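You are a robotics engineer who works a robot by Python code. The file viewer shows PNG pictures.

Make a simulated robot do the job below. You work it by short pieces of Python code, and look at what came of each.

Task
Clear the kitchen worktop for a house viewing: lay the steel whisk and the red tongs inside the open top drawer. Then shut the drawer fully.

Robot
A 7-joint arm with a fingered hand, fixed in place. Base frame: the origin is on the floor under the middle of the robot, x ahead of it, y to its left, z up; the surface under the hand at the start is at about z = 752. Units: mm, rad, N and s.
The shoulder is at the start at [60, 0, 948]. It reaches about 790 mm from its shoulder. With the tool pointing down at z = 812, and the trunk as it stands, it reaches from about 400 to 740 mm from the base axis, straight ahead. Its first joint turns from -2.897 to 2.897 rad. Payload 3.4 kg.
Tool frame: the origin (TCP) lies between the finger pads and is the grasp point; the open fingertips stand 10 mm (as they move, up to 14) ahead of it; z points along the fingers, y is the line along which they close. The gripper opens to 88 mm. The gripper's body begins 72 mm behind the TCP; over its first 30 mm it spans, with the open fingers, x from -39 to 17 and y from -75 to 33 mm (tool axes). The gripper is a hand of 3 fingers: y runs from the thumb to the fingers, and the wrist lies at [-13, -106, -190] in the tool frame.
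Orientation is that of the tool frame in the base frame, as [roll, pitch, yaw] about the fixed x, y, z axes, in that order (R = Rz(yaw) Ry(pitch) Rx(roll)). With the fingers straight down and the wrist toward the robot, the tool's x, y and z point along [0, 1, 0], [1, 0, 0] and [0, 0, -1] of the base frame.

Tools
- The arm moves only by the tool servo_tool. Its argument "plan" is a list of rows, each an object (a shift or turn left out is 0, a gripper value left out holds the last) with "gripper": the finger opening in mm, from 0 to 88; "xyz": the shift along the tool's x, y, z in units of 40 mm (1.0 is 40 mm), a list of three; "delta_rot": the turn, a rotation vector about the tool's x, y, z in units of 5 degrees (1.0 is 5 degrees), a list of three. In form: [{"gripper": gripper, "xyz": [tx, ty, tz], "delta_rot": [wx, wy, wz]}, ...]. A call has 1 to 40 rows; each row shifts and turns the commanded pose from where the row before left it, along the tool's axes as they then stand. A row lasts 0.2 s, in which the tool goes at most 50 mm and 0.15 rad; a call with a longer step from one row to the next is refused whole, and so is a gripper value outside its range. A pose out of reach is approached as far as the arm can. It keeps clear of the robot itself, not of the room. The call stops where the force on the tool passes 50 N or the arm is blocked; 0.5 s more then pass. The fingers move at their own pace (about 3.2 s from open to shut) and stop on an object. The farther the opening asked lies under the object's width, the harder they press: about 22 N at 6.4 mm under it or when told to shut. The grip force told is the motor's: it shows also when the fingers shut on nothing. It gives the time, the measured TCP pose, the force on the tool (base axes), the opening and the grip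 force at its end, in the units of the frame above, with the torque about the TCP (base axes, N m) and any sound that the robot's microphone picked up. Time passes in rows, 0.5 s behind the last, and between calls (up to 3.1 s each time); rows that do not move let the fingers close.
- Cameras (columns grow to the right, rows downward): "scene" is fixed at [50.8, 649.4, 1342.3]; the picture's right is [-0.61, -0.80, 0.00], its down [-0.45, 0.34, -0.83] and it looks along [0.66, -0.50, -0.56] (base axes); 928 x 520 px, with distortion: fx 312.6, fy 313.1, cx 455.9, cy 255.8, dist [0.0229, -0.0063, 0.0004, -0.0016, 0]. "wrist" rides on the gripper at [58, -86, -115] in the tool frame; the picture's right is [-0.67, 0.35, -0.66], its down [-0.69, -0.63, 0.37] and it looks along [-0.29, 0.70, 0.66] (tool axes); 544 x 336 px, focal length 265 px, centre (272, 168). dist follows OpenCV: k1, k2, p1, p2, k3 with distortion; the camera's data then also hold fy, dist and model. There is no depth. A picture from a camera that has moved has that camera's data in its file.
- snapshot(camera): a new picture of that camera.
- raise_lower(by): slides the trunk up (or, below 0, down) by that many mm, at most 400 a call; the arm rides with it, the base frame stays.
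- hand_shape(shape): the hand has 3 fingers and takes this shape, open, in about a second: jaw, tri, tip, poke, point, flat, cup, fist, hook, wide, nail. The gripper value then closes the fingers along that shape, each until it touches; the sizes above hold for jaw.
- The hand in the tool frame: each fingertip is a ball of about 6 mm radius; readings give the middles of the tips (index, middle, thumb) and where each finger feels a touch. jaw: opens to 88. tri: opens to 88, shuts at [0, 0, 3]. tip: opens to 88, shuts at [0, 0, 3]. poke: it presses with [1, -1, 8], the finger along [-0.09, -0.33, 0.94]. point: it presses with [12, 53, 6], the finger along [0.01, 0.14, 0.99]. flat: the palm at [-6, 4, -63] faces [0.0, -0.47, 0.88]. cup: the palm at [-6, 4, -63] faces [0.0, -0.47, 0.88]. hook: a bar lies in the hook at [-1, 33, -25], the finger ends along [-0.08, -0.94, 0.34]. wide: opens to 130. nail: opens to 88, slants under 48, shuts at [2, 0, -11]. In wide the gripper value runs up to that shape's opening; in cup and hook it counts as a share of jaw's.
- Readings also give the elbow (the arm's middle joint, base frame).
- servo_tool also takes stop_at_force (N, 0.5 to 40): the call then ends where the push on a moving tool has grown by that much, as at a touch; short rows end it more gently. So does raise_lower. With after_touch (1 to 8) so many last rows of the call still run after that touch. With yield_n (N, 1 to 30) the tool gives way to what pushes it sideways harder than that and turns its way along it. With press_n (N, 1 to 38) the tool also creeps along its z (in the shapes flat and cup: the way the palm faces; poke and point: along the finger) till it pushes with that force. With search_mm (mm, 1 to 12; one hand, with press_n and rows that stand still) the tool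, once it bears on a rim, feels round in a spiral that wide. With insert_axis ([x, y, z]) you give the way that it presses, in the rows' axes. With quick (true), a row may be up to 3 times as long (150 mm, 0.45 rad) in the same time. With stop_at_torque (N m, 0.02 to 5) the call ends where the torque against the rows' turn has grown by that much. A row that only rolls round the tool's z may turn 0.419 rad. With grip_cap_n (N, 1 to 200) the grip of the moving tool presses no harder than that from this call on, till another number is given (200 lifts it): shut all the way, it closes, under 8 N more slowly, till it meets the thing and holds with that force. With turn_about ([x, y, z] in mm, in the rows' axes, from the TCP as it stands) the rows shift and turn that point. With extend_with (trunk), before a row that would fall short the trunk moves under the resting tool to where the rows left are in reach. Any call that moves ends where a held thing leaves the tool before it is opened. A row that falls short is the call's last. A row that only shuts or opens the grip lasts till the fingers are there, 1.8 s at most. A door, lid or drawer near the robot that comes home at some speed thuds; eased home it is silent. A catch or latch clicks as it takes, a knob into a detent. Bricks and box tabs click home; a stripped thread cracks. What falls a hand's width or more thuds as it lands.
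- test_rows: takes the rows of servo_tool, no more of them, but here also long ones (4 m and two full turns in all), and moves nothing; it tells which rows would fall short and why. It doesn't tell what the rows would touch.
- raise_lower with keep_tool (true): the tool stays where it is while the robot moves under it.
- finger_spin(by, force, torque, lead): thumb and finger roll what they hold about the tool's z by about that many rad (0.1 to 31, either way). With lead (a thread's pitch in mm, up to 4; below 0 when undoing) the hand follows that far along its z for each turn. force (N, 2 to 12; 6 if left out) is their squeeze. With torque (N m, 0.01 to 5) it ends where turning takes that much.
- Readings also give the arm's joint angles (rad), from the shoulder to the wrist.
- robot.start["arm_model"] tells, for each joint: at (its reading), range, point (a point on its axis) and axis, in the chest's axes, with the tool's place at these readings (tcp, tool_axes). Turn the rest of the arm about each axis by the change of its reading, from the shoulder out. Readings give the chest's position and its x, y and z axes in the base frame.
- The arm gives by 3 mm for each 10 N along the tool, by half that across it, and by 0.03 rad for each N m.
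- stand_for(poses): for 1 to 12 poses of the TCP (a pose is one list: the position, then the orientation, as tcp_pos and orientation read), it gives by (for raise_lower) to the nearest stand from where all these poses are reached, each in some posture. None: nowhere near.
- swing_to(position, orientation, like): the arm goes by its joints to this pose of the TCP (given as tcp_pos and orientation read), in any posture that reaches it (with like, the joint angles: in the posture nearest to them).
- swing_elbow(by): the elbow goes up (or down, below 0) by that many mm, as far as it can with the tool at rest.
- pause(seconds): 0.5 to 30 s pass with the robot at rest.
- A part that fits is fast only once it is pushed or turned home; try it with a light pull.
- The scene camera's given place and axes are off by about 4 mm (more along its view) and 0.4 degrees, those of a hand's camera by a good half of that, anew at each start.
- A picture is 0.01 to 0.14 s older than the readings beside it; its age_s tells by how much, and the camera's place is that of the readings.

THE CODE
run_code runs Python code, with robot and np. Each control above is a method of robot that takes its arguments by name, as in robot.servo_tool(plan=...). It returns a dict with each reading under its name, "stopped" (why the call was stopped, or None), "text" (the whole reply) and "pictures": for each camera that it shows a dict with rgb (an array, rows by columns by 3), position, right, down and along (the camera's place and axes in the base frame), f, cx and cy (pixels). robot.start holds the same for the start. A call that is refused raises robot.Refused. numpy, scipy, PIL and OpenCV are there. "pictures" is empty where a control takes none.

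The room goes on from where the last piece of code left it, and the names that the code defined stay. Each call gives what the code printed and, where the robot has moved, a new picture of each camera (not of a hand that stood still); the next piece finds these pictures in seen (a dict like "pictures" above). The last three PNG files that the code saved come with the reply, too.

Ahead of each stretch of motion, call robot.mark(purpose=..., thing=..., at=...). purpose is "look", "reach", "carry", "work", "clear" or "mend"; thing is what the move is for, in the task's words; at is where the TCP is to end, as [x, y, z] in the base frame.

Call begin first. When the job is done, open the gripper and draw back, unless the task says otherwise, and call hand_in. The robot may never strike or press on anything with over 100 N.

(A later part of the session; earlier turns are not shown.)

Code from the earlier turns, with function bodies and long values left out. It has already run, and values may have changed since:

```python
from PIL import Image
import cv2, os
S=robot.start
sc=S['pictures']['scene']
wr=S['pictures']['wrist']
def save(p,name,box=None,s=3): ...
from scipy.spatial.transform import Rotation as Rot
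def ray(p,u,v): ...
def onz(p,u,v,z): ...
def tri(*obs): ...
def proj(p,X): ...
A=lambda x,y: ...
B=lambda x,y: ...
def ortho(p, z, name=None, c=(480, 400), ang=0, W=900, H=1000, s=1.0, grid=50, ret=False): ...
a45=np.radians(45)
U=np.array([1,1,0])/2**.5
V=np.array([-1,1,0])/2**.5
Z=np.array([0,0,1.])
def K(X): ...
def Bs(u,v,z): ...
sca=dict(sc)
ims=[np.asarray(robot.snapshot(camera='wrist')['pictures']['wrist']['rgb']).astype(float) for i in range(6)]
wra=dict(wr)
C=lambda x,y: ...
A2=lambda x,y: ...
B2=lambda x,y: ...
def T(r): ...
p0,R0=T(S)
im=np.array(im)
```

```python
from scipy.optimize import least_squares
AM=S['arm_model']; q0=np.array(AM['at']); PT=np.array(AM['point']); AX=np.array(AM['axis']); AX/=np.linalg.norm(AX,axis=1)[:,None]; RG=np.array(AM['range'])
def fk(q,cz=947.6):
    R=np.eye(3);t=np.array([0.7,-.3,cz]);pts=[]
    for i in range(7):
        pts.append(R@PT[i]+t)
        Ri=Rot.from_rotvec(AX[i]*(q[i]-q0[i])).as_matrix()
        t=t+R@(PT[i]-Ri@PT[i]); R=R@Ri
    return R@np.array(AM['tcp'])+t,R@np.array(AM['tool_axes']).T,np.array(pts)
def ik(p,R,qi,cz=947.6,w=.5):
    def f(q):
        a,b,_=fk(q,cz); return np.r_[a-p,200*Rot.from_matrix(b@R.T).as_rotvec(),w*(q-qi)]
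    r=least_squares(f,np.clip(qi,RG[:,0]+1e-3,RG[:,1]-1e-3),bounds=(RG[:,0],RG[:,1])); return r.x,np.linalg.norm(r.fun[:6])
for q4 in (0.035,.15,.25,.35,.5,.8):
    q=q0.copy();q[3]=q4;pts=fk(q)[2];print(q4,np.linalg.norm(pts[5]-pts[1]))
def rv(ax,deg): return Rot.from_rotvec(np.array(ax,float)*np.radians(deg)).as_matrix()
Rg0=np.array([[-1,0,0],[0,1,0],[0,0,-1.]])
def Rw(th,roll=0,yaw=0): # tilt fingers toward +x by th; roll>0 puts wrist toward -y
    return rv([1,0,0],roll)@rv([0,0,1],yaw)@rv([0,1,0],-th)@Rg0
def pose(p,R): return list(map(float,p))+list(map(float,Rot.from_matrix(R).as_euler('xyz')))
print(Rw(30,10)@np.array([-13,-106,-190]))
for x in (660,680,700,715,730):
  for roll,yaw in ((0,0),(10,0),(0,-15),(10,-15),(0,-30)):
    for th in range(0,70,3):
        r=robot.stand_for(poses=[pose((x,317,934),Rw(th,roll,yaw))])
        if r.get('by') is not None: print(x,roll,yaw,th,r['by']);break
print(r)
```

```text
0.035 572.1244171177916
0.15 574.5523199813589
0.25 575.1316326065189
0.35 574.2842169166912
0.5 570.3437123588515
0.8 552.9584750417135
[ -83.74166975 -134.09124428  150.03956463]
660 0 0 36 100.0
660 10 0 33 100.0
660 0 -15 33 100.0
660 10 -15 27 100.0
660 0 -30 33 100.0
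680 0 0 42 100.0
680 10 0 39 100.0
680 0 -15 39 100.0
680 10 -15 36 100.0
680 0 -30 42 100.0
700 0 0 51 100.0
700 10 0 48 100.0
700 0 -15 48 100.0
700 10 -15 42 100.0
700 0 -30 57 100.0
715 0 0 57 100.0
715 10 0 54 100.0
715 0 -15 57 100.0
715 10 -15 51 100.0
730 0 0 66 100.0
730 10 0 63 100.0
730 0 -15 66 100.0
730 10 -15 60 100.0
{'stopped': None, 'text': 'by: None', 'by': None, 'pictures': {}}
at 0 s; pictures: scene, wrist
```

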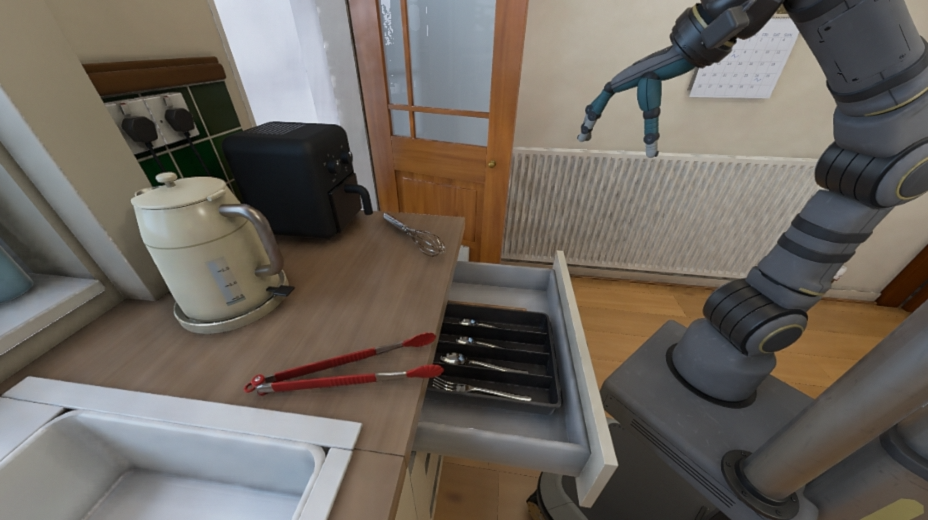

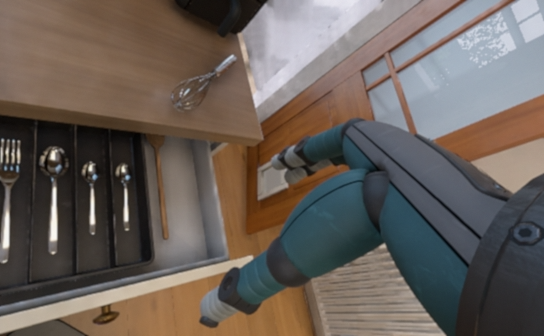

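```python
def rows_between(p,R,wps):
    rows=[]
    for w in wps:
        p1,R1=np.array(w[0],float),w[1]
        row={'xyz':list(map(float,R.T@(p1-p)/40)),'delta_rot':list(map(float,np.degrees(Rot.from_matrix(R.T@R1).as_rotvec())/5))}
        if len(w)>2 and w[2] is not None: row['gripper']=float(w[2])
        rows.append(row);p,R=p1,R1
    return rows
WR=np.array([-13,-106,-190.])
for x in (680,690,700,710,715,720,730):
    R=Rw(42); p=np.array([x,317,934.])
    for dz in (0,-130):
        r=robot.test_rows(plan=rows_between(p0,R0,[(np.array([600,300,1050+dz]),R),(p+dz*Z,R)]))
        w=p+dz*Z+R@WR-np.array([61,-1,948])
        print(x,dz,np.linalg.norm(w).round(),np.linalg.norm(w[:2]).round(),r['text'].replace('\n',' | '))
```

```text
680 0 561.0 544.0 every row is in reach | fingertips at the last pose, as now bent (base frame): [[677.0, 365.0, 929.0], [688.0, 366.0, 937.0], [680.0, 266.0, 933.0]]
680 -130 545.0 544.0 every row is in reach | fingertips at the last pose, as now bent (base frame): [[677.0, 365.0, 799.0], [688.0, 366.0, 807.0], [680.0, 266.0, 803.0]]
690 0 570.0 554.0 every row is in reach | fingertips at the last pose, as now bent (base frame): [[687.0, 365.0, 929.0], [698.0, 366.0, 937.0], [690.0, 266.0, 933.0]]
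690 -130 554.0 554.0 every row is in reach | fingertips at the last pose, as now bent (base frame): [[687.0, 365.0, 799.0], [698.0, 366.0, 807.0], [690.0, 266.0, 803.0]]
700 0 579.0 563.0 would fall short: row 2 (row 2: the arm is stretched; short by 8.0 mm and 0.0 rad; the last pose is in reach with the trunk moved by 50.0 mm; with extend_with the robot looks for a place from which the rows are in reach) | fingertips at the last pose, as now bent (base frame): [[697.0, 365.0, 929.0], [708.0, 366.0, 937.0], [700.0, 266.0, 933.0]]
700 -130 563.0 563.0 every row is in reach | fingertips at the last pose, as now bent (base frame): [[697.0, 365.0, 799.0], [708.0, 366.0, 807.0], [700.0, 266.0, 803.0]]
710 0 588.0 572.0 would fall short: row 2 (row 2: the arm is stretched; short by 27.0 mm and 0.0 rad; the last pose is in reach with the trunk moved by 100.0 mm; with extend_with the robot looks for a place from which the rows are in reach) | fingertips at the last pose, as now bent (base frame): [[707.0, 365.0, 929.0], [718.0, 366.0, 937.0], [710.0, 266.0, 933.0]]
710 -130 572.0 572.0 every row is in reach | fingertips at the last pose, as now bent (base frame): [[707.0, 365.0, 799.0], [718.0, 366.0, 807.0], [710.0, 266.0, 803.0]]
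715 0 593.0 577.0 would fall short: row 2 (row 2: the arm is stretched; short by 35.0 mm and 0.0 rad; the last pose is in reach with the trunk moved by 150.0 mm; with extend_with the robot looks for a place from which the rows are in reach) | fingertips at the last pose, as now bent (base frame): [[712.0, 365.0, 929.0], [723.0, 366.0, 937.0], [715.0, 266.0, 933.0]]
715 -130 577.0 577.0 every row is in reach | fingertips at the last pose, as now bent (base frame): [[712.0, 365.0, 799.0], [723.0, 366.0, 807.0], [715.0, 266.0, 803.0]]
720 0 597.0 582.0 would fall short: row 2 (row 2: the arm is stretched; short by 42.0 mm and 0.0 rad; no clear posture reaches the last pose from here; it does with the tool turned by [0.0, -0.524, 0.0] rad about the base axes; with extend_with the robot looks for a place from which the rows are in reach) | fingertips at the last pose, as now bent (base frame): [[717.0, 365.0, 929.0], [728.0, 366.0, 937.0], [720.0, 266.0, 933.0]]
720 -130 582.0 582.0 would fall short: row 2 (row 2: the arm is stretched; short by 9.0 mm and 0.0 rad; no clear posture reaches the last pose from here; it does with the tool turned by [0.0, -0.524, 0.0] rad about the base axes; with extend_with the robot looks for a place from which the rows are in reach) | fingertips at the last pose, as now bent (base frame): [[717.0, 365.0, 799.0], [728.0, 366.0, 807.0], [720.0, 266.0, 803.0]]
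730 0 606.0 591.0 would fall short: row 2 (row 2: the arm is stretched; short by 58.0 mm and 0.0 rad; no clear posture reaches the last pose from here; with extend_with the robot looks for a place from which the rows are in reach) | fingertips at the last pose, as now bent (base frame): [[727.0, 365.0, 929.0], [738.0, 366.0, 937.0], [730.0, 266.0, 933.0]]
730 -130 591.0 591.0 would fall short: row 2 (row 2: the arm is stretched; short by 22.0 mm and 0.0 rad; no clear posture reaches the last pose from here; with extend_with the robot looks for a place from which the rows are in reach) | fingertips at the last pose, as now bent (base frame): [[727.0, 365.0, 799.0], [738.0, 366.0, 807.0], [730.0, 266.0, 803.0]]
at 0 s; pictures: scene, wrist
```

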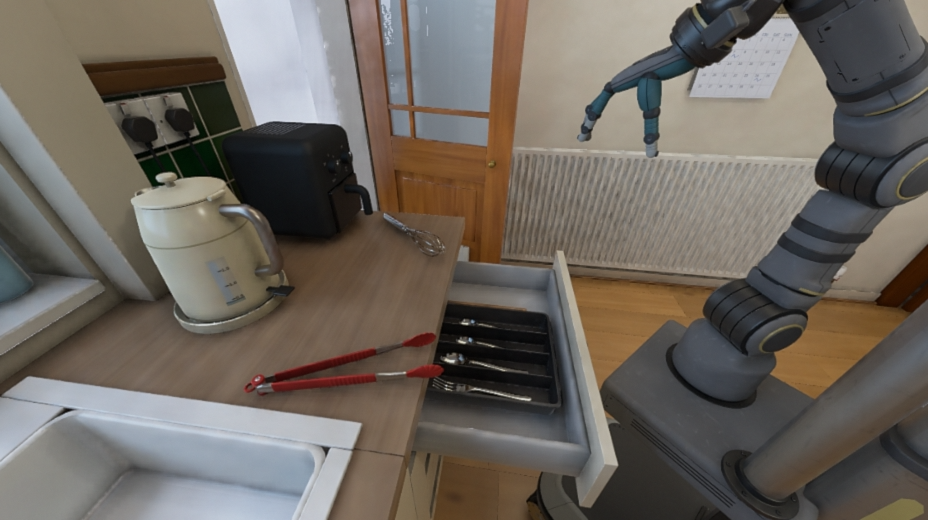

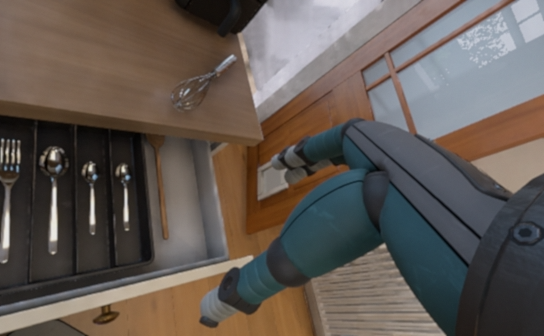

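```python
for z in (680,700,720,740):
    print(z,[onz(sc,*p,z).round() for p in [(601,388),(670,320),(716,372),(755,519)]],K(onz(sc,601,388,z)))
for z in (790,805,820): print('knob',K(onz(*B(318,955),z)),K(onz(*B(318,972),z)))
def Rk(th,roll,ang,flip=False):
    # object axis at base angle ang (deg); fingers lean toward it by th; roll>0 lowers the wrist side
    if flip: return rv(Z,ang)@rv([1,0,0],-roll)@rv([0,1,0],-th)@rv(Z,180)@Rg0
    return rv(Z,ang)@Rw(th,roll)
q=q0.copy()
for n,p,R in [('pre',(680,312,1010),Rk(43,12,1)),('grasp',(722,317,932),Rk(43,12,1)),('over',Bs(520,118,950),Rk(30,-8,45)),('place',Bs(525,118,775),Rk(43,-8,45)),('mid',Bs(550,118,1050),rv(Z,55)@R0),('tongs',Bs(700,148,930),Rk(36,0,65,True)),('tplace',Bs(490,-230,772),Rk(36,0,45,True))]:
    q,e=ik(np.array(p,float),R,q,1055); P=fk(q,1055)[2]
    print(n,q.round(2),round(e,1),'elbow',P[3].round(),'wrist',P[5].round(),np.linalg.norm(P[5]-P[1]).round())
save(sca,'a.png',(520,280,928,520),3)
```

```text
680 [array([190., 121., 680.]), array([ 191., -233.,  680.]), array([  47., -140.,  680.]), array([-99., 133., 680.])] [219.5 -49.  680. ]
700 [array([186., 136., 700.]), array([ 187., -207.,  700.]), array([  47., -116.,  700.]), array([-95., 149., 700.])] [227.8 -34.8 700. ]
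720 [array([181., 152., 720.]), array([ 183., -180.,  720.]), array([ 47., -93., 720.]), array([-90., 164., 720.])] [236.1 -20.5 720. ]
740 [array([177., 168., 740.]), array([ 179., -153.,  740.]), array([ 48., -69., 740.]), array([-86., 180., 740.])] [244.5  -6.3 740. ]
knob [276.7 -71.4 790. ] [268.5 -71.1 790. ]
knob [277.8 -68.3 805. ] [269.9 -68.  805. ]
knob [278.9 -65.2 820. ] [271.2 -64.9 820. ]
pre [-0.48  0.91 -0.29  0.98 -1.72 -0.67  0.85] 0.0 elbow [ 266.   96. 1189.] wrist [ 562.  176. 1132.] 537.0
grasp [-0.4   1.35 -0.32  0.44 -1.76 -0.69  1.  ] 0.0 elbow [ 306.   90. 1082.] wrist [ 604.  181. 1054.] 572.0
over [-1.02  0.38 -0.04  1.81 -2.25 -0.57  0.89] 0.0 elbow [ 129.  107. 1285.] wrist [ 282.  334. 1134.] 409.0
place [-0.21  1.16  0.89  1.9  -2.86  0.24  0.64] 0.0 elbow [ 298.   76. 1140.] wrist [262. 310. 936.] 389.0
mid [-0.17  1.06  1.67  1.51 -1.53  1.23  0.83] 0.0 elbow [ 277.   71. 1187.] wrist [ 255.  378. 1240.] 464.0
tongs [-0.93  1.43  1.27  0.61 -2.1   1.32  2.3 ] 0.0 elbow [ 191.  226. 1082.] wrist [ 243.  534. 1076.] 565.0
tplace [ 0.42  1.33  0.99  2.03 -2.52  1.25  3.  ] 0.0 elbow [ 308.  -78. 1100.] wrist [348. 173. 918.] 362.0
at 0 s; pictures: a.png
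```

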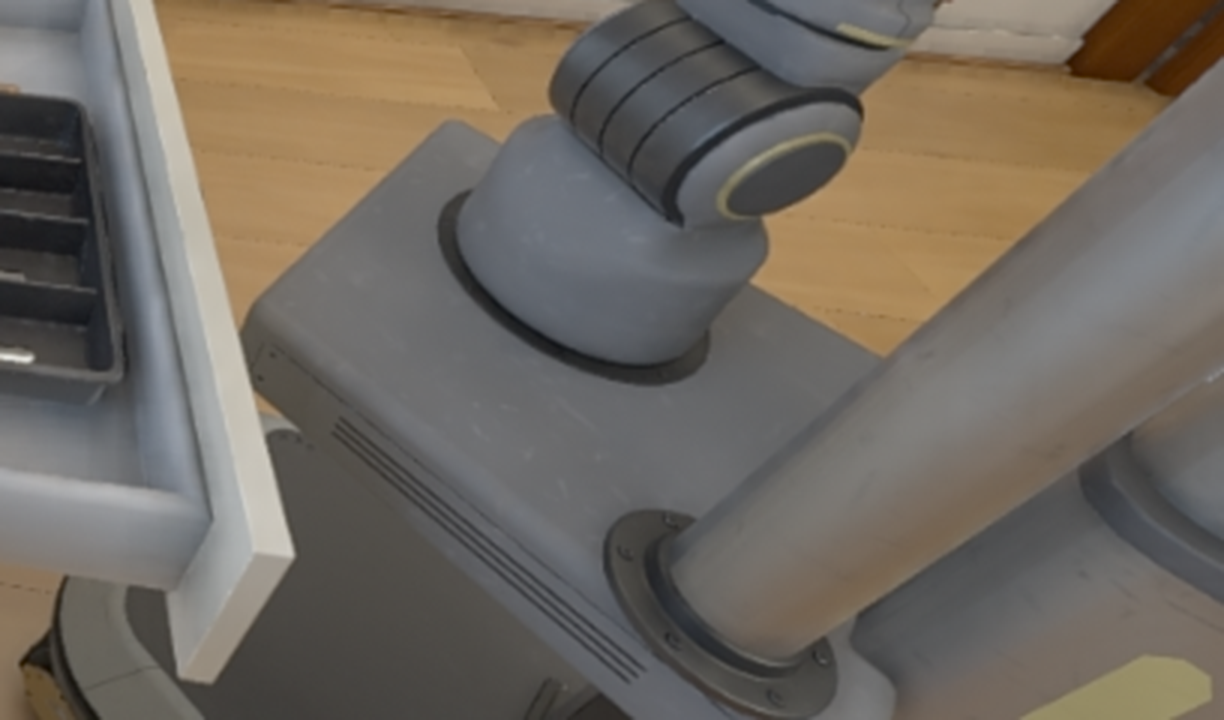

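```python
from scipy.interpolate import PchipInterpolator
from scipy.spatial.transform import RotationSpline, Slerp
def path(p,R,wps,vmax=40,wmax=.125,acc=.3,endv=0.0):
    P=[np.array(p,float)]+[np.array(w[0],float) for w in wps]; Rs=[R]+[w[1] for w in wps]
    d=[max(np.linalg.norm(P[i+1]-P[i])/vmax,Rot.from_matrix(Rs[i].T@Rs[i+1]).magnitude()/wmax,1e-3) for i in range(len(wps))]
    s=np.r_[0,np.cumsum(d)]
    Q=Rot.from_matrix(np.array(Rs)).as_quat()
    for i in range(1,len(Q)):
        if Q[i]@Q[i-1]<0: Q[i]*=-1
    M=np.array([U,V,Z]); fp=PchipInterpolator(s,np.array(P)@M.T); fq=PchipInterpolator(s,Q)
    ss=np.linspace(0,s[-1],600); PP=fp(ss)@M; RR=Rot.from_quat(fq(ss))
    dl=np.maximum(np.linalg.norm(np.diff(PP,axis=0),axis=1)/vmax,(RR[:-1].inv()*RR[1:]).magnitude()/wmax); L=np.r_[0,np.cumsum(dl)]
    Lm=(L[1:]+L[:-1])/2; v=np.minimum(1,np.minimum(np.sqrt(2*acc*Lm),np.sqrt(2*acc*.7*(L[-1]-Lm)+endv**2)))
    t=np.r_[0,np.cumsum(dl/np.maximum(v,1e-6))]; n=max(1,int(np.ceil(t[-1])))
    sk=np.interp(np.arange(1,n+1)*t[-1]/n,t,ss)
    return [[fp(x)@M,Rot.from_quat(fq(x)).as_matrix(),None] for x in sk]
def simq(pts,q,cz,ev=3):
    q=np.array(q,float)
    for i,w in enumerate(pts):
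        q,e=ik(w[0],w[1],q,cz,2)
        if i%ev==0 or i==len(pts)-1: print(i,K(w[0]),q.round(2),round(e,1),'elb',fk(q,cz)[2][3].round())
    return q
cur=S
def show(r):
    global cur
    if 'tcp_pos' in r: cur=r
    print(r['text']); print('K',K(cur['tcp_pos']))
def go(wps,grip=None,test=False,vmax=40,wmax=.125,acc=.3,**kw):
    p,R=T(cur); pts=path(p,R,wps,vmax,wmax,acc)
    if grip is not None: pts[0][2]=grip
    rows=rows_between(p,R,pts); t=robot.test_rows(plan=rows)['text']; print(len(rows),'rows:',t)
    if test: return pts
    if not t.startswith('every row'): print('NOT RUN'); return
    r=robot.servo_tool(plan=rows,**kw); show(r); return r
Rgw=Rk(44,12,1.5); pg=np.array([722,317,934.])
ppre=pg+np.array([-45,-10,65])
pts=path(p0,R0,[(ppre,Rgw)]); q=simq(pts,ik(p0,R0,q0,1055)[0],1055)
pts=path(ppre,Rgw,[(Bs(520,118,980),Rk(30,-8,45)),(Bs(525,118,775),Rk(43,-8,45))]); q=simq(pts,q,1055)
```

```text
0 [ 342.   -63.  1217.6] [-1.06 -0.43 -0.03  1.78 -0.57  1.43  0.99] 0.0 elb [  25.  -69. 1306.]
3 [ 401.6  -96.5 1180.8] [-1.07 -0.36 -0.16  1.88 -0.64  1.08  0.78] 0.0 elb [  38.  -56. 1311.]
6 [ 476.8 -138.7 1134.4] [-1.07 -0.19 -0.35  1.93 -0.64  0.6   0.45] 0.0 elb [  64.  -22. 1317.]
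9 [ 549.3 -179.4 1089.5] [-0.78  0.09 -0.27  1.85  0.15  0.19 -0.62] 0.2 elb [ 108.   32. 1312.]
12 [ 624.1 -221.4 1043.3] [ 0.11  0.53  0.68  1.58  0.49  0.12 -1.57] 0.0 elb [ 218.    3. 1266.]
15 [ 682.8 -254.3 1007.1] [ 0.09  0.92  0.77  1.18  0.33  0.28 -1.86] 0.0 elb [ 285.    2. 1194.]
17 [ 695.8 -261.6  999. ] [ 0.06  1.01  0.77  1.05  0.3   0.35 -1.92] 0.0 elb [ 296.    9. 1174.]
0 [ 692.5 -254.7  999. ] [ 0.06  0.99  0.77  1.08  0.3   0.35 -1.92] 0.0 elb [ 293.    8. 1178.]
3 [ 655.4 -176.   998.7] [ 0.09  0.8   0.8   1.36  0.29  0.37 -1.9 ] 0.0 elb [ 267.    5. 1219.]
6 [606.4 -70.7 997.1] [ 0.04  0.61  0.84  1.59  0.28  0.44 -1.85] 0.0 elb [ 231.   18. 1255.]
9 [557.8  34.7 993.2] [-0.09  0.49  0.87  1.72  0.24  0.5  -1.78] 0.0 elb [ 200.   38. 1275.]
12 [520.1 118.  957.6] [-0.28  0.5   0.86  1.82  0.15  0.42 -1.74] 0.0 elb [ 193.   63. 1273.]
15 [522.1 118.  843.6] [-0.3   0.81  0.81  1.93  0.03 -0.01 -1.9 ] 0.0 elb [ 250.   83. 1218.]
18 [524.7 118.  780.5] [-0.31  1.04  0.77  1.91 -0.1  -0.21 -1.99] 0.0 elb [ 280.   94. 1166.]
19 [525. 118. 775.] [-0.31  1.06  0.77  1.9  -0.11 -0.23 -2.  ] 0.0 elb [ 282.   94. 1161.]
at 0 s; pictures: none, as the robot has not moved
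```

```python
robot.mark(purpose='reach',thing='steel whisk',at=list(map(float,pg)))
r=robot.raise_lower(by=110,keep_tool=True); show(r)
if not r['stopped']: r=go([(ppre,Rgw)],grip=50)
```

```text
time: 2.2
tcp_pos: [281.7, 195.5, 1220.2]
orientation: [3.139, 0.002, 1.572]
wrist_force: [-0.1, 0.3, -0.1]
ft_torque: [0.01, -0.02, 0.02]
width: 87.9
gripper_force: 0.0
shape: jaw
fingertips: [[5.2, 49.0, 1.8], [-8.8, 50.0, 3.6], [-0.3, -49.7, 0.6]]
joint angles: [-1.056, -0.44, -0.03, 1.787, -0.56, 1.442, 0.997]
elbow: [19.8, -70.4, 1307.4]
trunk travel left (down, up): [-531.0, 59.0]
chest position: [-1.7, 0.9, 1057.1]
chest axes: [[1.0, 0.0, 0.0008], [0.0, 1.0, -0.0006], [-0.0008, 0.0006, 1.0]]
K [ 337.4  -61.  1220.2]
18 rows: every row is in reach
fingertips at the last pose, as now bent (base frame): [[672.0, 355.0, 1004.0], [683.0, 354.0, 1013.0], [677.0, 258.0, 987.0]]
time: 6.9
tcp_pos: [675.7, 307.5, 998.8]
orientation: [2.849, 0.748, 2.964]
wrist_force: [-0.6, -0.2, 0.2]
ft_torque: [-0.02, 0.02, -0.02]
width: 49.7
gripper_force: 0.0
shape: jaw
fingertips: [[5.8, 31.2, 3.9], [-9.0, 31.7, 3.2], [0.0, -30.6, 3.2]]
joint angles: [-0.113, 0.904, 0.391, 1.07, 0.923, 0.431, -2.281]
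elbow: [279.4, 39.3, 1194.5]
joints allow a turn about the tool's z of: [0.175, -0.524]
trunk travel left (down, up): [-531.0, 59.0]
chest position: [0.1, 1.7, 1058.3]
chest axes: [[1.0, 0.0, -0.0001], [0.0, 1.0, -0.0008], [0.0001, 0.0008, 1.0]]
K [ 695.2 -260.4  998.8]
at 7 s; pictures: scene, wrist
```

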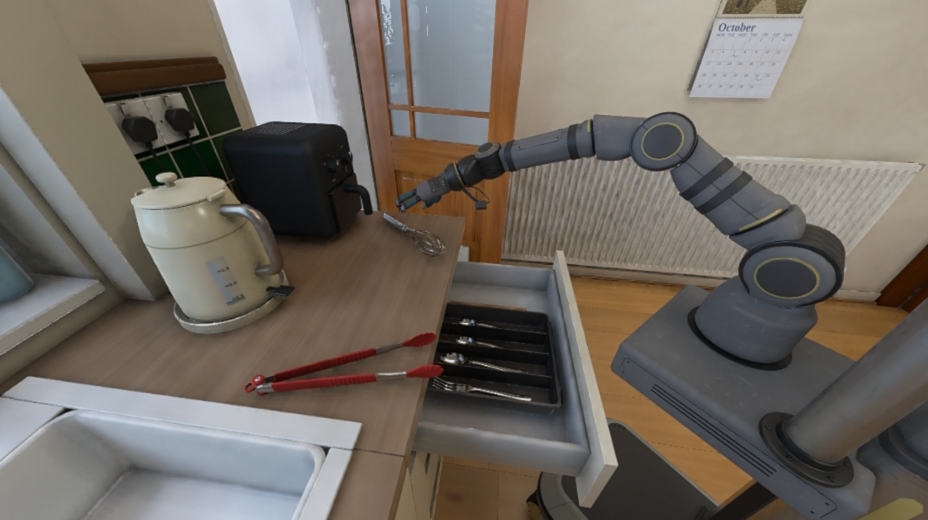

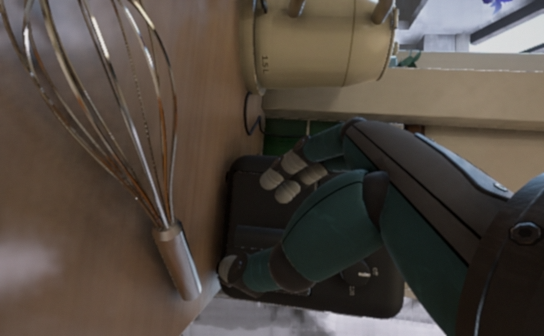

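```python
def avg(cam,n=4,g=.7):
    ps=[robot.snapshot(camera=cam)['pictures'][cam] for i in range(n)]
    p=dict(ps[-1]); p['rgb']=np.clip(255*(np.mean([np.asarray(x['rgb']).astype(float) for x in ps],0)/255)**g,0,255); return p
w1=avg('wrist'); s1=avg('scene')
save(w1,'a.png',None,3); save(s1,'b.png',(370,125,530,270),7)
print({k:v for k,v in w1.items() if k!='rgb'})
```

```text
{'position': array([ 556.4,  210. , 1023.4]), 'right': array([0.022 , 0.1434, 0.9894]), 'down': array([ 0.7623, -0.6426,  0.0762]), 'along': array([ 0.6468,  0.7526, -0.1234]), 'f': 264.9, 'cx': 272.0, 'cy': 168.0, 'age_s': 0.048}
at 7 s; pictures: a.png, b.png
```

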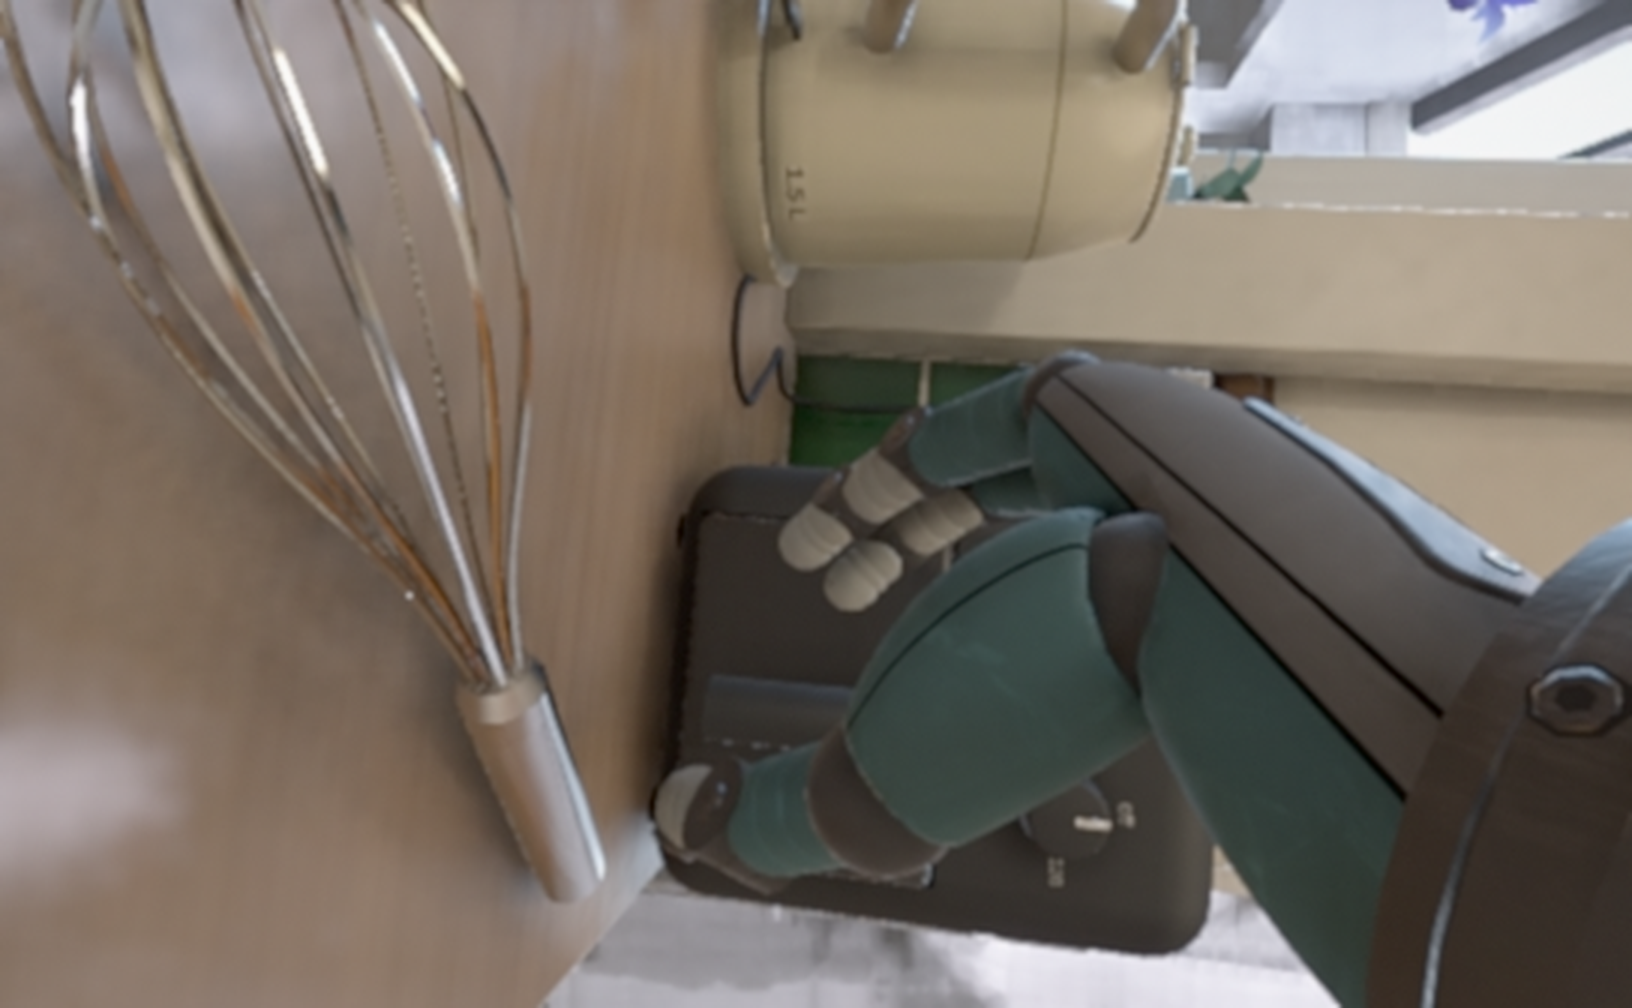

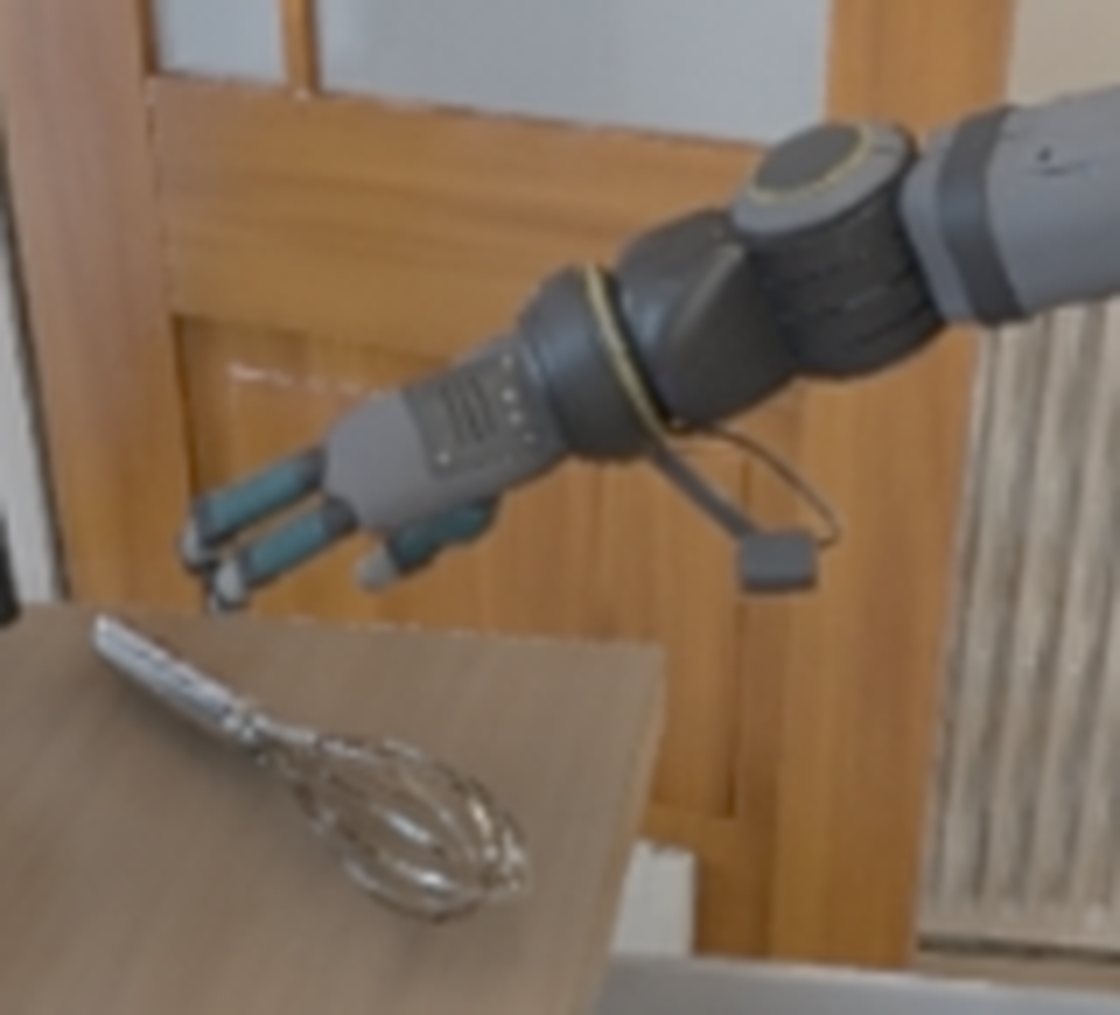

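```python
W3=lambda p,x,y:(p,(x+.5)/3-.5,(y+.5)/3-.5)
for n,a,b,c in [('front',(365,350),(543,308),(500,680)),('end',(150,202),(715,168),(574,874))]:
    print(n,tri(A2(*a),B2(*b),W3(w1,*c)),tri(B2(*b),W3(w1,*c)),tri(A2(*a),W3(w1,*c)))
p1,R1=T(cur)
for f in cur['fingertips']:
    X=p1+R1@f; print((proj(w1,X)[0]+.5)*3,(proj(sc,X)[0]-(370,125)+.5)*7)
print('wrist',(proj(sc,p1+R1@WR)[0]-(370,125)+.5)*7,'cam',(proj(sc,w1['position'])[0]-(370,125)+.5)*7)
# worktop's right edge
for z in (905,910,915,920): print(z,K(onz(*W3(w1,545,1000),z)),K(onz(*W3(w1,650,880),z)),K(onz(*B2(978,895),z)),K(onz(*B2(752,0),z)),K(onz(*A2(948,222),z)),K(onz(*A2(100,160),z)))
```

```text
front (array([707.6, 314.8, 930.3]), [2.8, 2.4, 1.4]) (array([710.4, 316.4, 926.6]), [0.8, 0.8]) (array([708.7, 314. , 930.8]), [1.8, 1.8])
end (array([821.7, 319. , 923.7]), [8.1, 4.0, 4.2]) (array([821.4, 319.5, 919.2]), [0.1, 0.1]) (array([824.8, 318.9, 924.4]), [6.1, 6.1])
[802.64276409 524.49203304] [226.95392776 630.39423786]
[849.50647382 566.24284068] [213.35131099 590.7464534 ]
[696.32990209 782.46628913] [370.92318058 600.51658793]
wrist [839.95188668 277.80885535] cam [733.8596859  584.11574129]
905 [ 828.2 -408.7  905. ] [ 944.8 -410.1  905. ] [ 585.2 -404.9  905. ] [ 902.7 -400.6  905. ] [ 584.2 -427.6  905. ] [ 853.7 -433.5  905. ]
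910 [ 816.1 -401.8  910. ] [ 927.7 -403.1  910. ] [ 582.  -399.7  910. ] [ 895.9 -395.5  910. ] [ 583.2 -417.8  910. ] [ 849.6 -423.7  910. ]
915 [ 804.  -394.9  915. ] [ 910.7 -396.1  915. ] [ 578.9 -394.6  915. ] [ 889.1 -390.3  915. ] [ 582.2 -408.1  915. ] [ 845.5 -413.9  915. ]
920 [ 791.9 -387.9  920. ] [ 893.7 -389.2  920. ] [ 575.8 -389.4  920. ] [ 882.3 -385.2  920. ] [ 581.1 -398.4  920. ] [ 841.4 -404.1  920. ]
at 7 s; pictures: none, as the robot has not moved
```

```python
def corr(p,x):
    p=dict(p); M=np.array([p['right'],p['down'],p['along']]).T
    p['position']=np.array(p['position'])+M@x[:3]; M=M@Rot.from_rotvec(np.radians(x[3:6])).as_matrix()
    p['right'],p['down'],p['along']=M.T; return p
def cr(box,s): return lambda p,x,y:(p,box[0]+(x+.5)/s-.5,box[1]+(y+.5)/s-.5)
H0=cr((560,0),6); H1=cr((370,125),7)
known=[]
f0=np.array(S['fingertips']); f1=np.array(cur['fingertips'])
known+=[(p0+R0@f0[2],H0(sc,548,916),1),(p0+R0@(f0[0]+f0[1])/2,H0(sc,146,822),1)]
known+=[(p1+R1@f1[0],H1(sc,228,603),1),(p1+R1@f1[2],H1(sc,373,576),1),(p1+R1@WR,H1(sc,845,255),2)]
known+=[(p1+R1@f1[0],W3(w1,806,542),2),(p1+R1@f1[1],W3(w1,851,583),2),(p1+R1@f1[2],W3(w1,690,802),3),(p0+R0@f0[0],B(838,484),2),(p0+R0@f0[1],B(879,527),2)]
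free={'corner':[A2(948,222),B2(978,895)],'hfront':[A2(365,350),B2(543,308),W3(w1,500,680)],'hend':[A2(150,202),B2(715,168),W3(w1,574,874)],'tip':[A2(738,535),B2(212,580)],
'ffi':[A(1011,182),B(757,766)],'fork':[A(933,627),B(10,788)],'wood':[A(919,359),B(498,715)],'side':[A(1000,238),B(686,772)],'fry':[A(446,70),B(665,105)]}
def BA():
    global XS,XW
    names=list(free); X0=np.concatenate([np.zeros(12)]+[tri(*free[n])[0] for n in names])
    def f(x):
        c=lambda p:corr(p,x[:6] if 'dist' in p else x[6:12])
        r=list(x[:6]/[3,3,5,.35,.35,.35])+list(x[6:12]/[2,2,3,.2,.2,.2])
        for X,(p,u,v),s in known: r+=list((proj(c(p),X)[0]-(u,v))/s)
        for i,n in enumerate(names):
            for p,u,v in free[n]: r+=list(proj(c(p),x[12+3*i:15+3*i])[0]-(u,v))
        return np.array(r)
    r=least_squares(f,X0,loss='soft_l1',f_scale=1.5); XS,XW=r.x[:6],r.x[6:12]; print(XS.round(2),XW.round(2)); print(r.fun[12:].round(1))
    for i,n in enumerate(names): X=r.x[12+3*i:15+3*i]; print(n,X.round(1),K(X))
BA()
def cc(o): p,u,v=o; return corr(p,XS if 'dist' in p else XW),u,v
def cp(p): return corr(p,XS if 'dist' in p else XW)
for z in (905,910,915): print(z,[K(onz(*cc(o),z)) for o in (W3(w1,545,1000),W3(w1,650,880),B2(978,895),B2(752,0),A2(948,222),A2(100,160))])
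```

```text
[ 0.07  0.36  4.03 -0.45 -0.08 -0.49] [-0.04 -2.67  0.31 -0.06 -0.06 -0.04]
[-0.2 -0.8  0.5  0.5  0.2  0.5  0.2  0.3  0.3  0.  -0.5 -1.1 -0.2 -1.
  0.7 -0.5  0.5  0.7 -0.5  0.3 -0.  -0.  -0.   0.  -0.5 -0.9 -0.   0.3
 -0.1 -0.1  0.2  1.3 -0.3 -0.1  0.3  0.3  0.1  0.1  0.  -0.1 -0.3 -0.2
 -0.1  0.3  0.   0.   0.  -0.  -0.2 -0.1 -0.   0.2 -0.6 -0.4 -0.1  0.5
  0.2  0.4  0.3 -0.3]
corner [693.9 131.  911.2] [ 583.3 -398.1  911.2]
hfront [708.7 317.6 927.1] [ 725.7 -276.6  927.1]
hend [823.3 322.1 917.9] [ 809.9 -354.3  917.9]
tip [542.6 311.6 951. ] [ 604.  -163.4  951. ]
ffi [457.5  -5.6 866. ] [ 319.5 -327.5  866. ]
fork [242.5 314.9 755. ] [394.2  51.1 755. ]
wood [413.7 144.  764.2] [ 394.4 -190.7  764.2]
side [438.9  23.  826.6] [ 326.6 -294.   826.6]
fry [802.2 376.1 951. ] [ 833.1 -301.3  951. ]
905 [array([ 827. , -405.9,  905. ]), array([ 942.9, -407.3,  905. ]), array([ 587.2, -404.5,  905. ]), array([ 904.1, -399.7,  905. ]), array([ 584.5, -409.8,  905. ]), array([ 846.9, -410.3,  905. ])]
910 [array([ 815., -399.,  910.]), array([ 926. , -400.3,  910. ]), array([ 584.1, -399.3,  910. ]), array([ 897.3, -394.6,  910. ]), array([ 583.4, -400.2,  910. ]), array([ 842.9, -400.7,  910. ])]
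915 [array([ 802.9, -392.1,  915. ]), array([ 909. , -393.4,  915. ]), array([ 581. , -394.2,  915. ]), array([ 890.6, -389.5,  915. ]), array([ 582.4, -390.7,  915. ]), array([ 838.8, -391.2,  915. ])]
at 7 s; pictures: none, as the robot has not moved
```

```python
Rgw=Rk(45,9,2); pg=np.array([719,317.7,928.])
print(np.linalg.norm(pg+Rgw@WR-np.array([60.8,1,1058.5])))
robot.mark(purpose='reach',thing='steel whisk',at=list(map(float,pg)))
r=go([(pg+np.array([-10,-1,22]),Rgw),(pg,Rgw)],grip=40,vmax=20,acc=.4)
```

```text
568.6083917482786
8 rows: every row is in reach
fingertips at the last pose, as now bent (base frame): [[717.0, 348.0, 926.0], [726.0, 347.0, 937.0], [722.0, 286.0, 921.0]]
time: 8.9
tcp_pos: [718.0, 315.8, 926.7]
orientation: [2.926, 0.77, 3.028]
wrist_force: [0.9, 0.3, -1.0]
ft_torque: [0.05, 0.0, 0.02]
width: 39.9
gripper_force: 0.1
shape: jaw
fingertips: [[4.5, 25.9, 2.9], [-8.6, 26.2, 3.2], [0.1, -26.1, 2.3]]
joint angles: [-0.262, 1.297, 0.241, 0.534, 0.789, 0.548, -2.131]
elbow: [311.2, 75.6, 1096.2]
joints allow a turn about the tool's z of: [0.349, 0.0]
trunk travel left (down, up): [-531.0, 59.0]
chest position: [0.2, 1.8, 1058.3]
chest axes: [[1.0, 0.0, -0.0002], [0.0, 1.0, -0.0009], [0.0002, 0.0009, 1.0]]
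K [ 731.  -284.4  926.7]
at 9 s; pictures: scene, wrist
```

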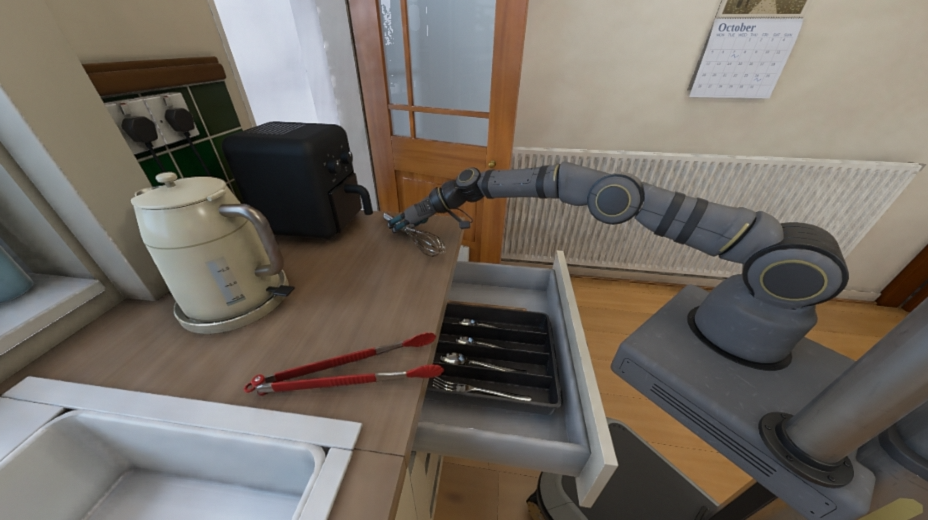

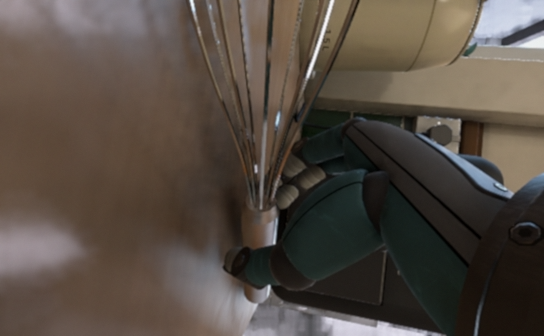

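```python
w2=avg('wrist'); p2,R2=T(cur)
def over(p,name,pts,box=None,s=3):
    im=Image.fromarray(np.asarray(p['rgb']).astype('uint8')); box=box or (0,0,im.width,im.height)
    im=im.crop(box); im=np.array(im.resize((im.width*s,im.height*s),Image.LANCZOS))
    for X in pts:
        uv=(proj(cp(p),X)[0]-box[:2]+.5)*s
        if np.all(np.abs(uv)<1e4): cv2.circle(im,tuple(int(t) for t in uv),3,(0,255,0),-1)
    Image.fromarray(im).save(name)
hf=np.array([708.7,317.6,927.1]); he=np.array([823.3,322.1,918.3]); wt=np.array([545,311.5,942])
tips=[p2+R2@f for f in cur['fingertips']]; print(np.round(tips,1))
over(w2,'a.png',[hf,he,(hf*3+wt)/4,(hf+wt)/2]+tips,(160,60,380,320),4)
```

```text
[[715.9 342.1 925.5]
 [725.4 341.4 934.5]
 [720.5 290.3 921. ]]
at 9 s; pictures: a.png
```

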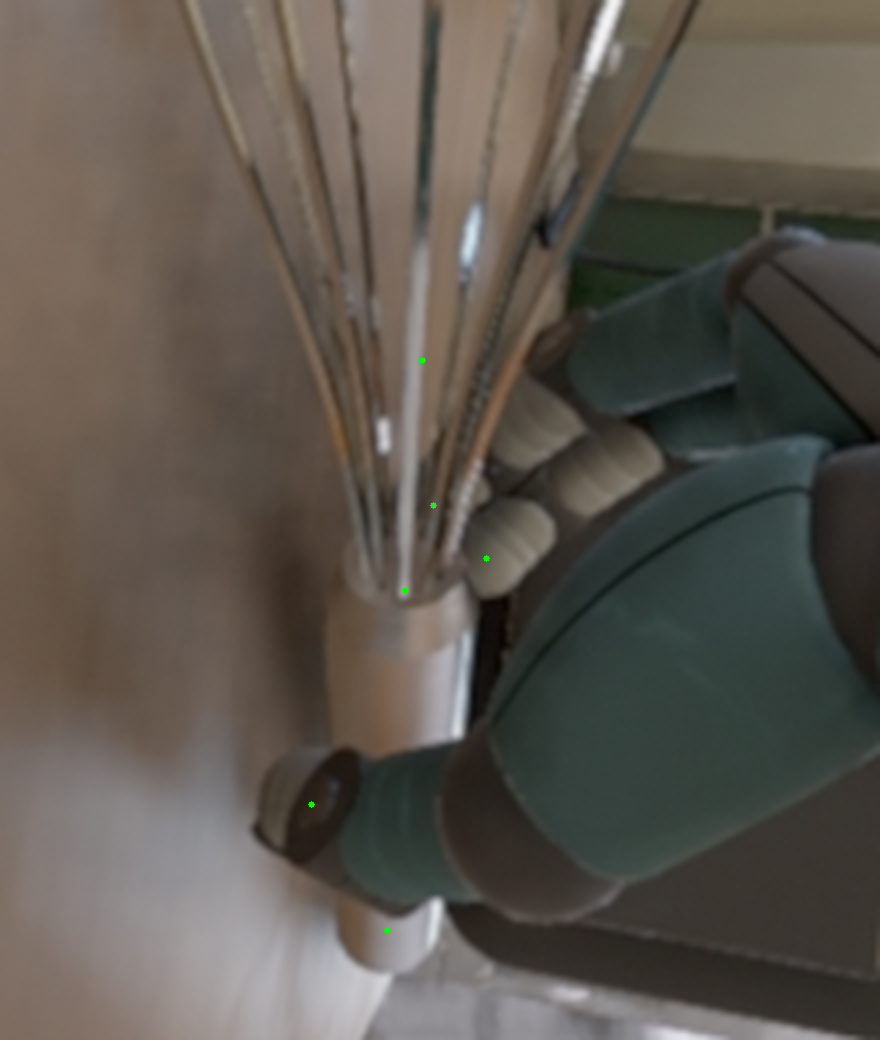

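```python
r=robot.servo_tool(plan=[{'gripper':11},{},{}]); show(r)
```

```text
time: 10.7
tcp_pos: [718.2, 315.7, 926.4]
orientation: [2.926, 0.77, 3.026]
wrist_force: [-0.2, -0.1, 0.0]
mean force: [0.07, -0.01, 0.05]
ft_torque: [-0.04, 0.03, -0.01]
width: 10.3
gripper_force: 2.7
shape: jaw
fingertips: [[4.9, 5.4, 2.3], [-9.1, 10.1, 1.9], [0.7, -4.8, 0.5]]
touch: [-, [-10.8, 7.0, -1.4], [-3.8, -3.2, -8.0]]
joint angles: [-0.262, 1.297, 0.241, 0.534, 0.791, 0.548, -2.131]
elbow: [311.2, 75.6, 1096.2]
joints allow a turn about the tool's z of: [0.349, 0.0]
trunk travel left (down, up): [-531.0, 59.0]
chest position: [0.3, 1.8, 1058.3]
chest axes: [[1.0, 0.0, -0.0003], [0.0, 1.0, -0.001], [0.0003, 0.001, 1.0]]
K [ 731.1 -284.6  926.4]
at 11 s; pictures: scene, wrist
```

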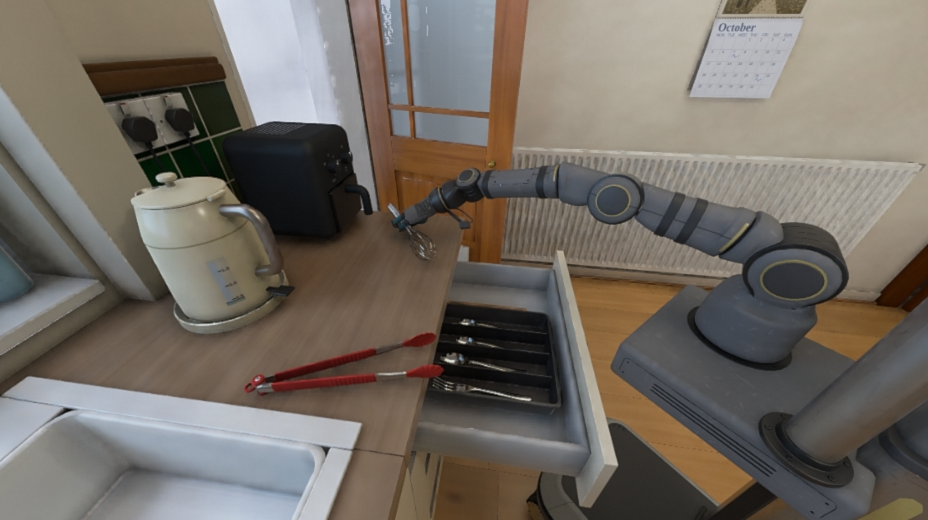

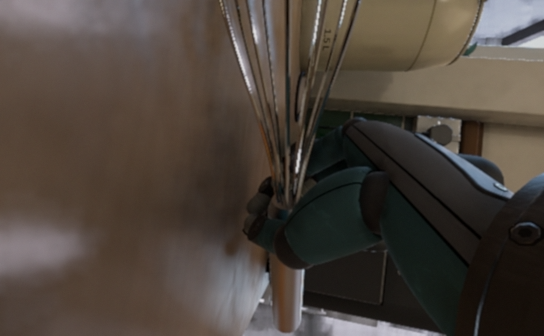

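```python
w3=avg('wrist'); s3=avg('scene'); p3,R3=T(cur)
tips=[p3+R3@f for f in cur['fingertips']]; print(np.round(tips,1))
print([ (p3+R3@np.array(t)).round(1) for t in [[-10.8, 7.0, -1.4], [-3.8, -3.2, -8.0]]])
over(w3,'a.png',tips,(180,76,400,336),4); over(s3,'b.png',tips,(370,180,480,275),10)
```

```text
[[716.1 321.7 922.2]
 [725.7 325.2 933. ]
 [718.2 311.1 924.8]]
[array([724.7, 321.5, 936. ]), array([715.4, 311.2, 934.2])]
at 11 s; pictures: a.png, b.png
```

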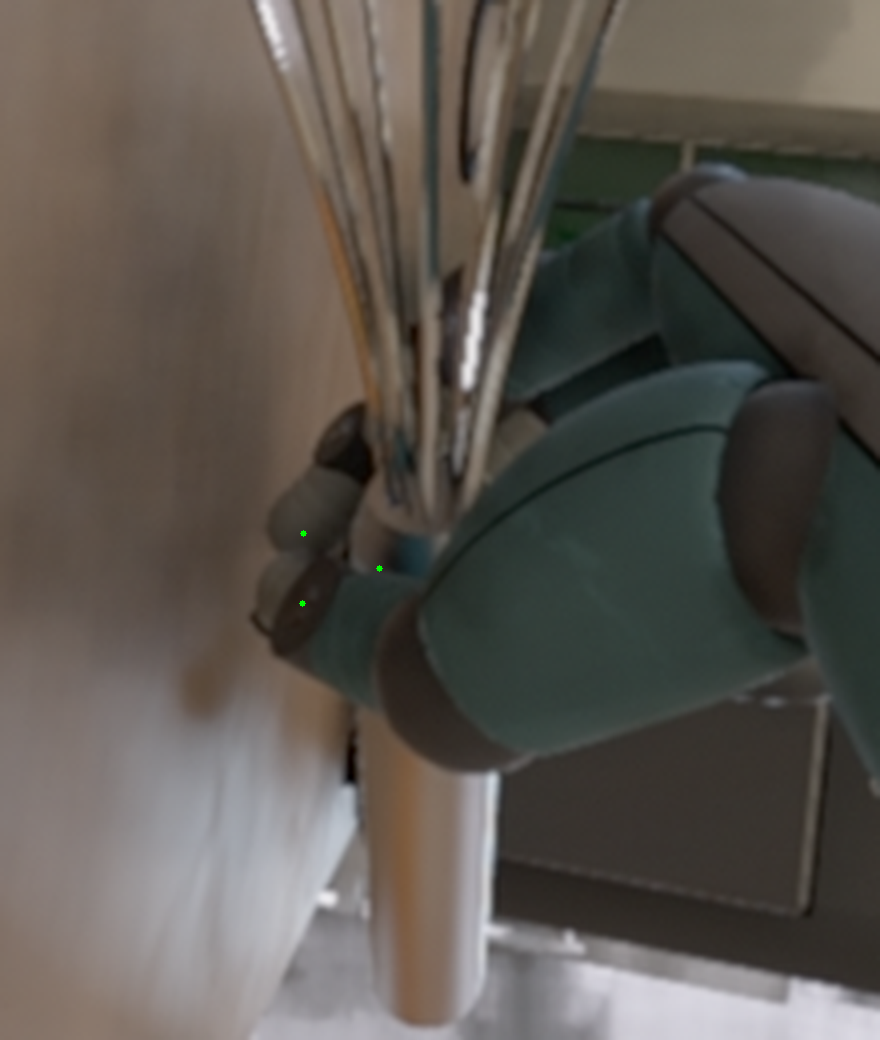

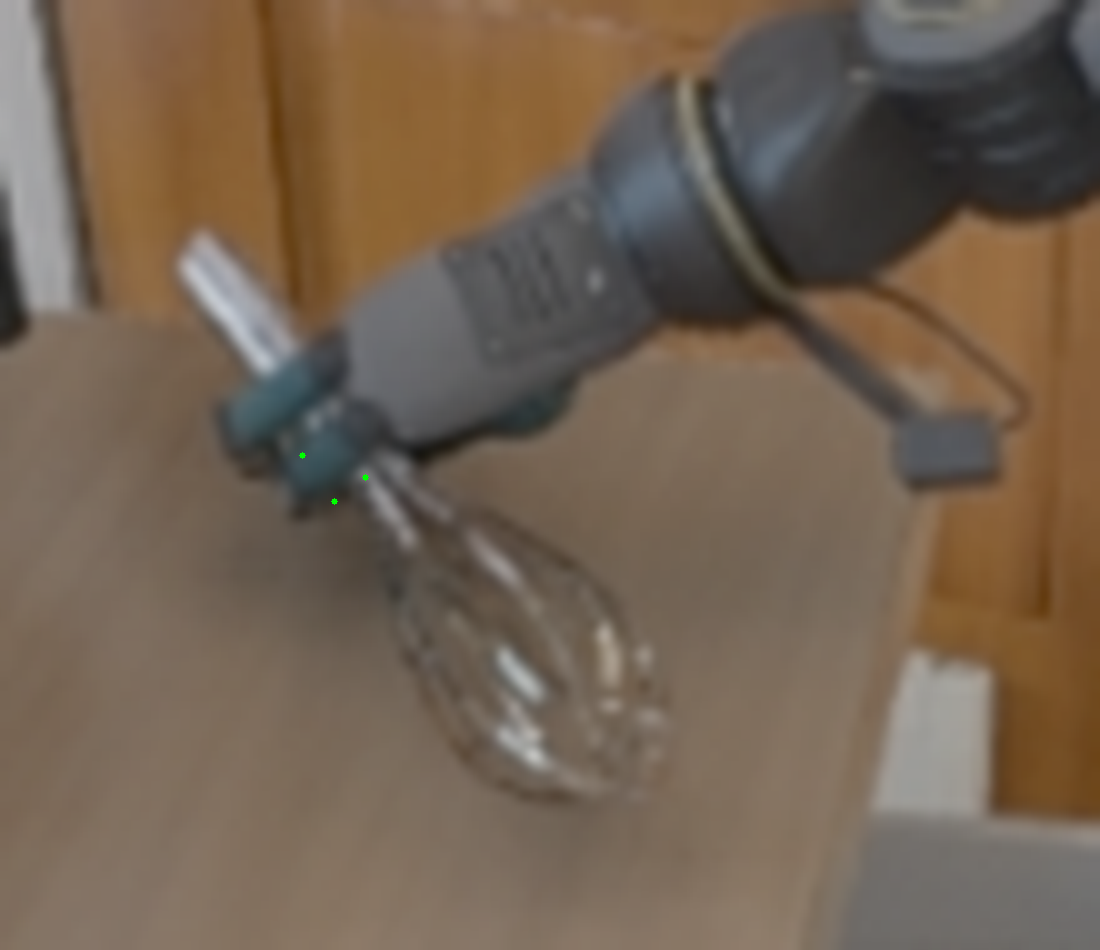

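```python
Wc=cr((180,76),4); Sc=cr((370,180),10)
e=tri(cc(Wc(w3,428,975)),cc(Sc(s3,195,250))); f=tri(cc(Wc(w3,428,510)),cc(Sc(s3,355,435)))
print(e,f)
d=(e[0]-f[0]); L=np.linalg.norm(d); d/=L; print(L,d,np.degrees(np.arctan2(d[1],d[0])))
print('tip',f[0]-165*d,[onz(*cc(Sc(s3,640,785)),z).round() for z in (935,940,945)])
print('balloon',f[0]-120*d,onz(*cc(Sc(s3,555,680)),939).round())
print('front in tool',R3.T@(f[0]-p3),R3.T@d)
```

```text
(array([823.2, 305.1, 947.8]), [1.4, 1.4]) (array([706. , 319.1, 942.9]), [2.4, 2.4])
118.13488053915326 [ 0.99208633 -0.11850861  0.04147801] -6.8119277738811395
tip [542.30575566 338.65391997 936.05612801] [array([543., 339., 935.]), array([537., 343., 940.]), array([530., 347., 945.])]
balloon [586.94964048 333.32103271 937.92263855] [585. 334. 939.]
front in tool [ -2.5046485    6.32179673 -19.65735542] [-0.74616325 -0.14564133  0.64963759]
at 11 s; pictures: none, as the robot has not moved
```

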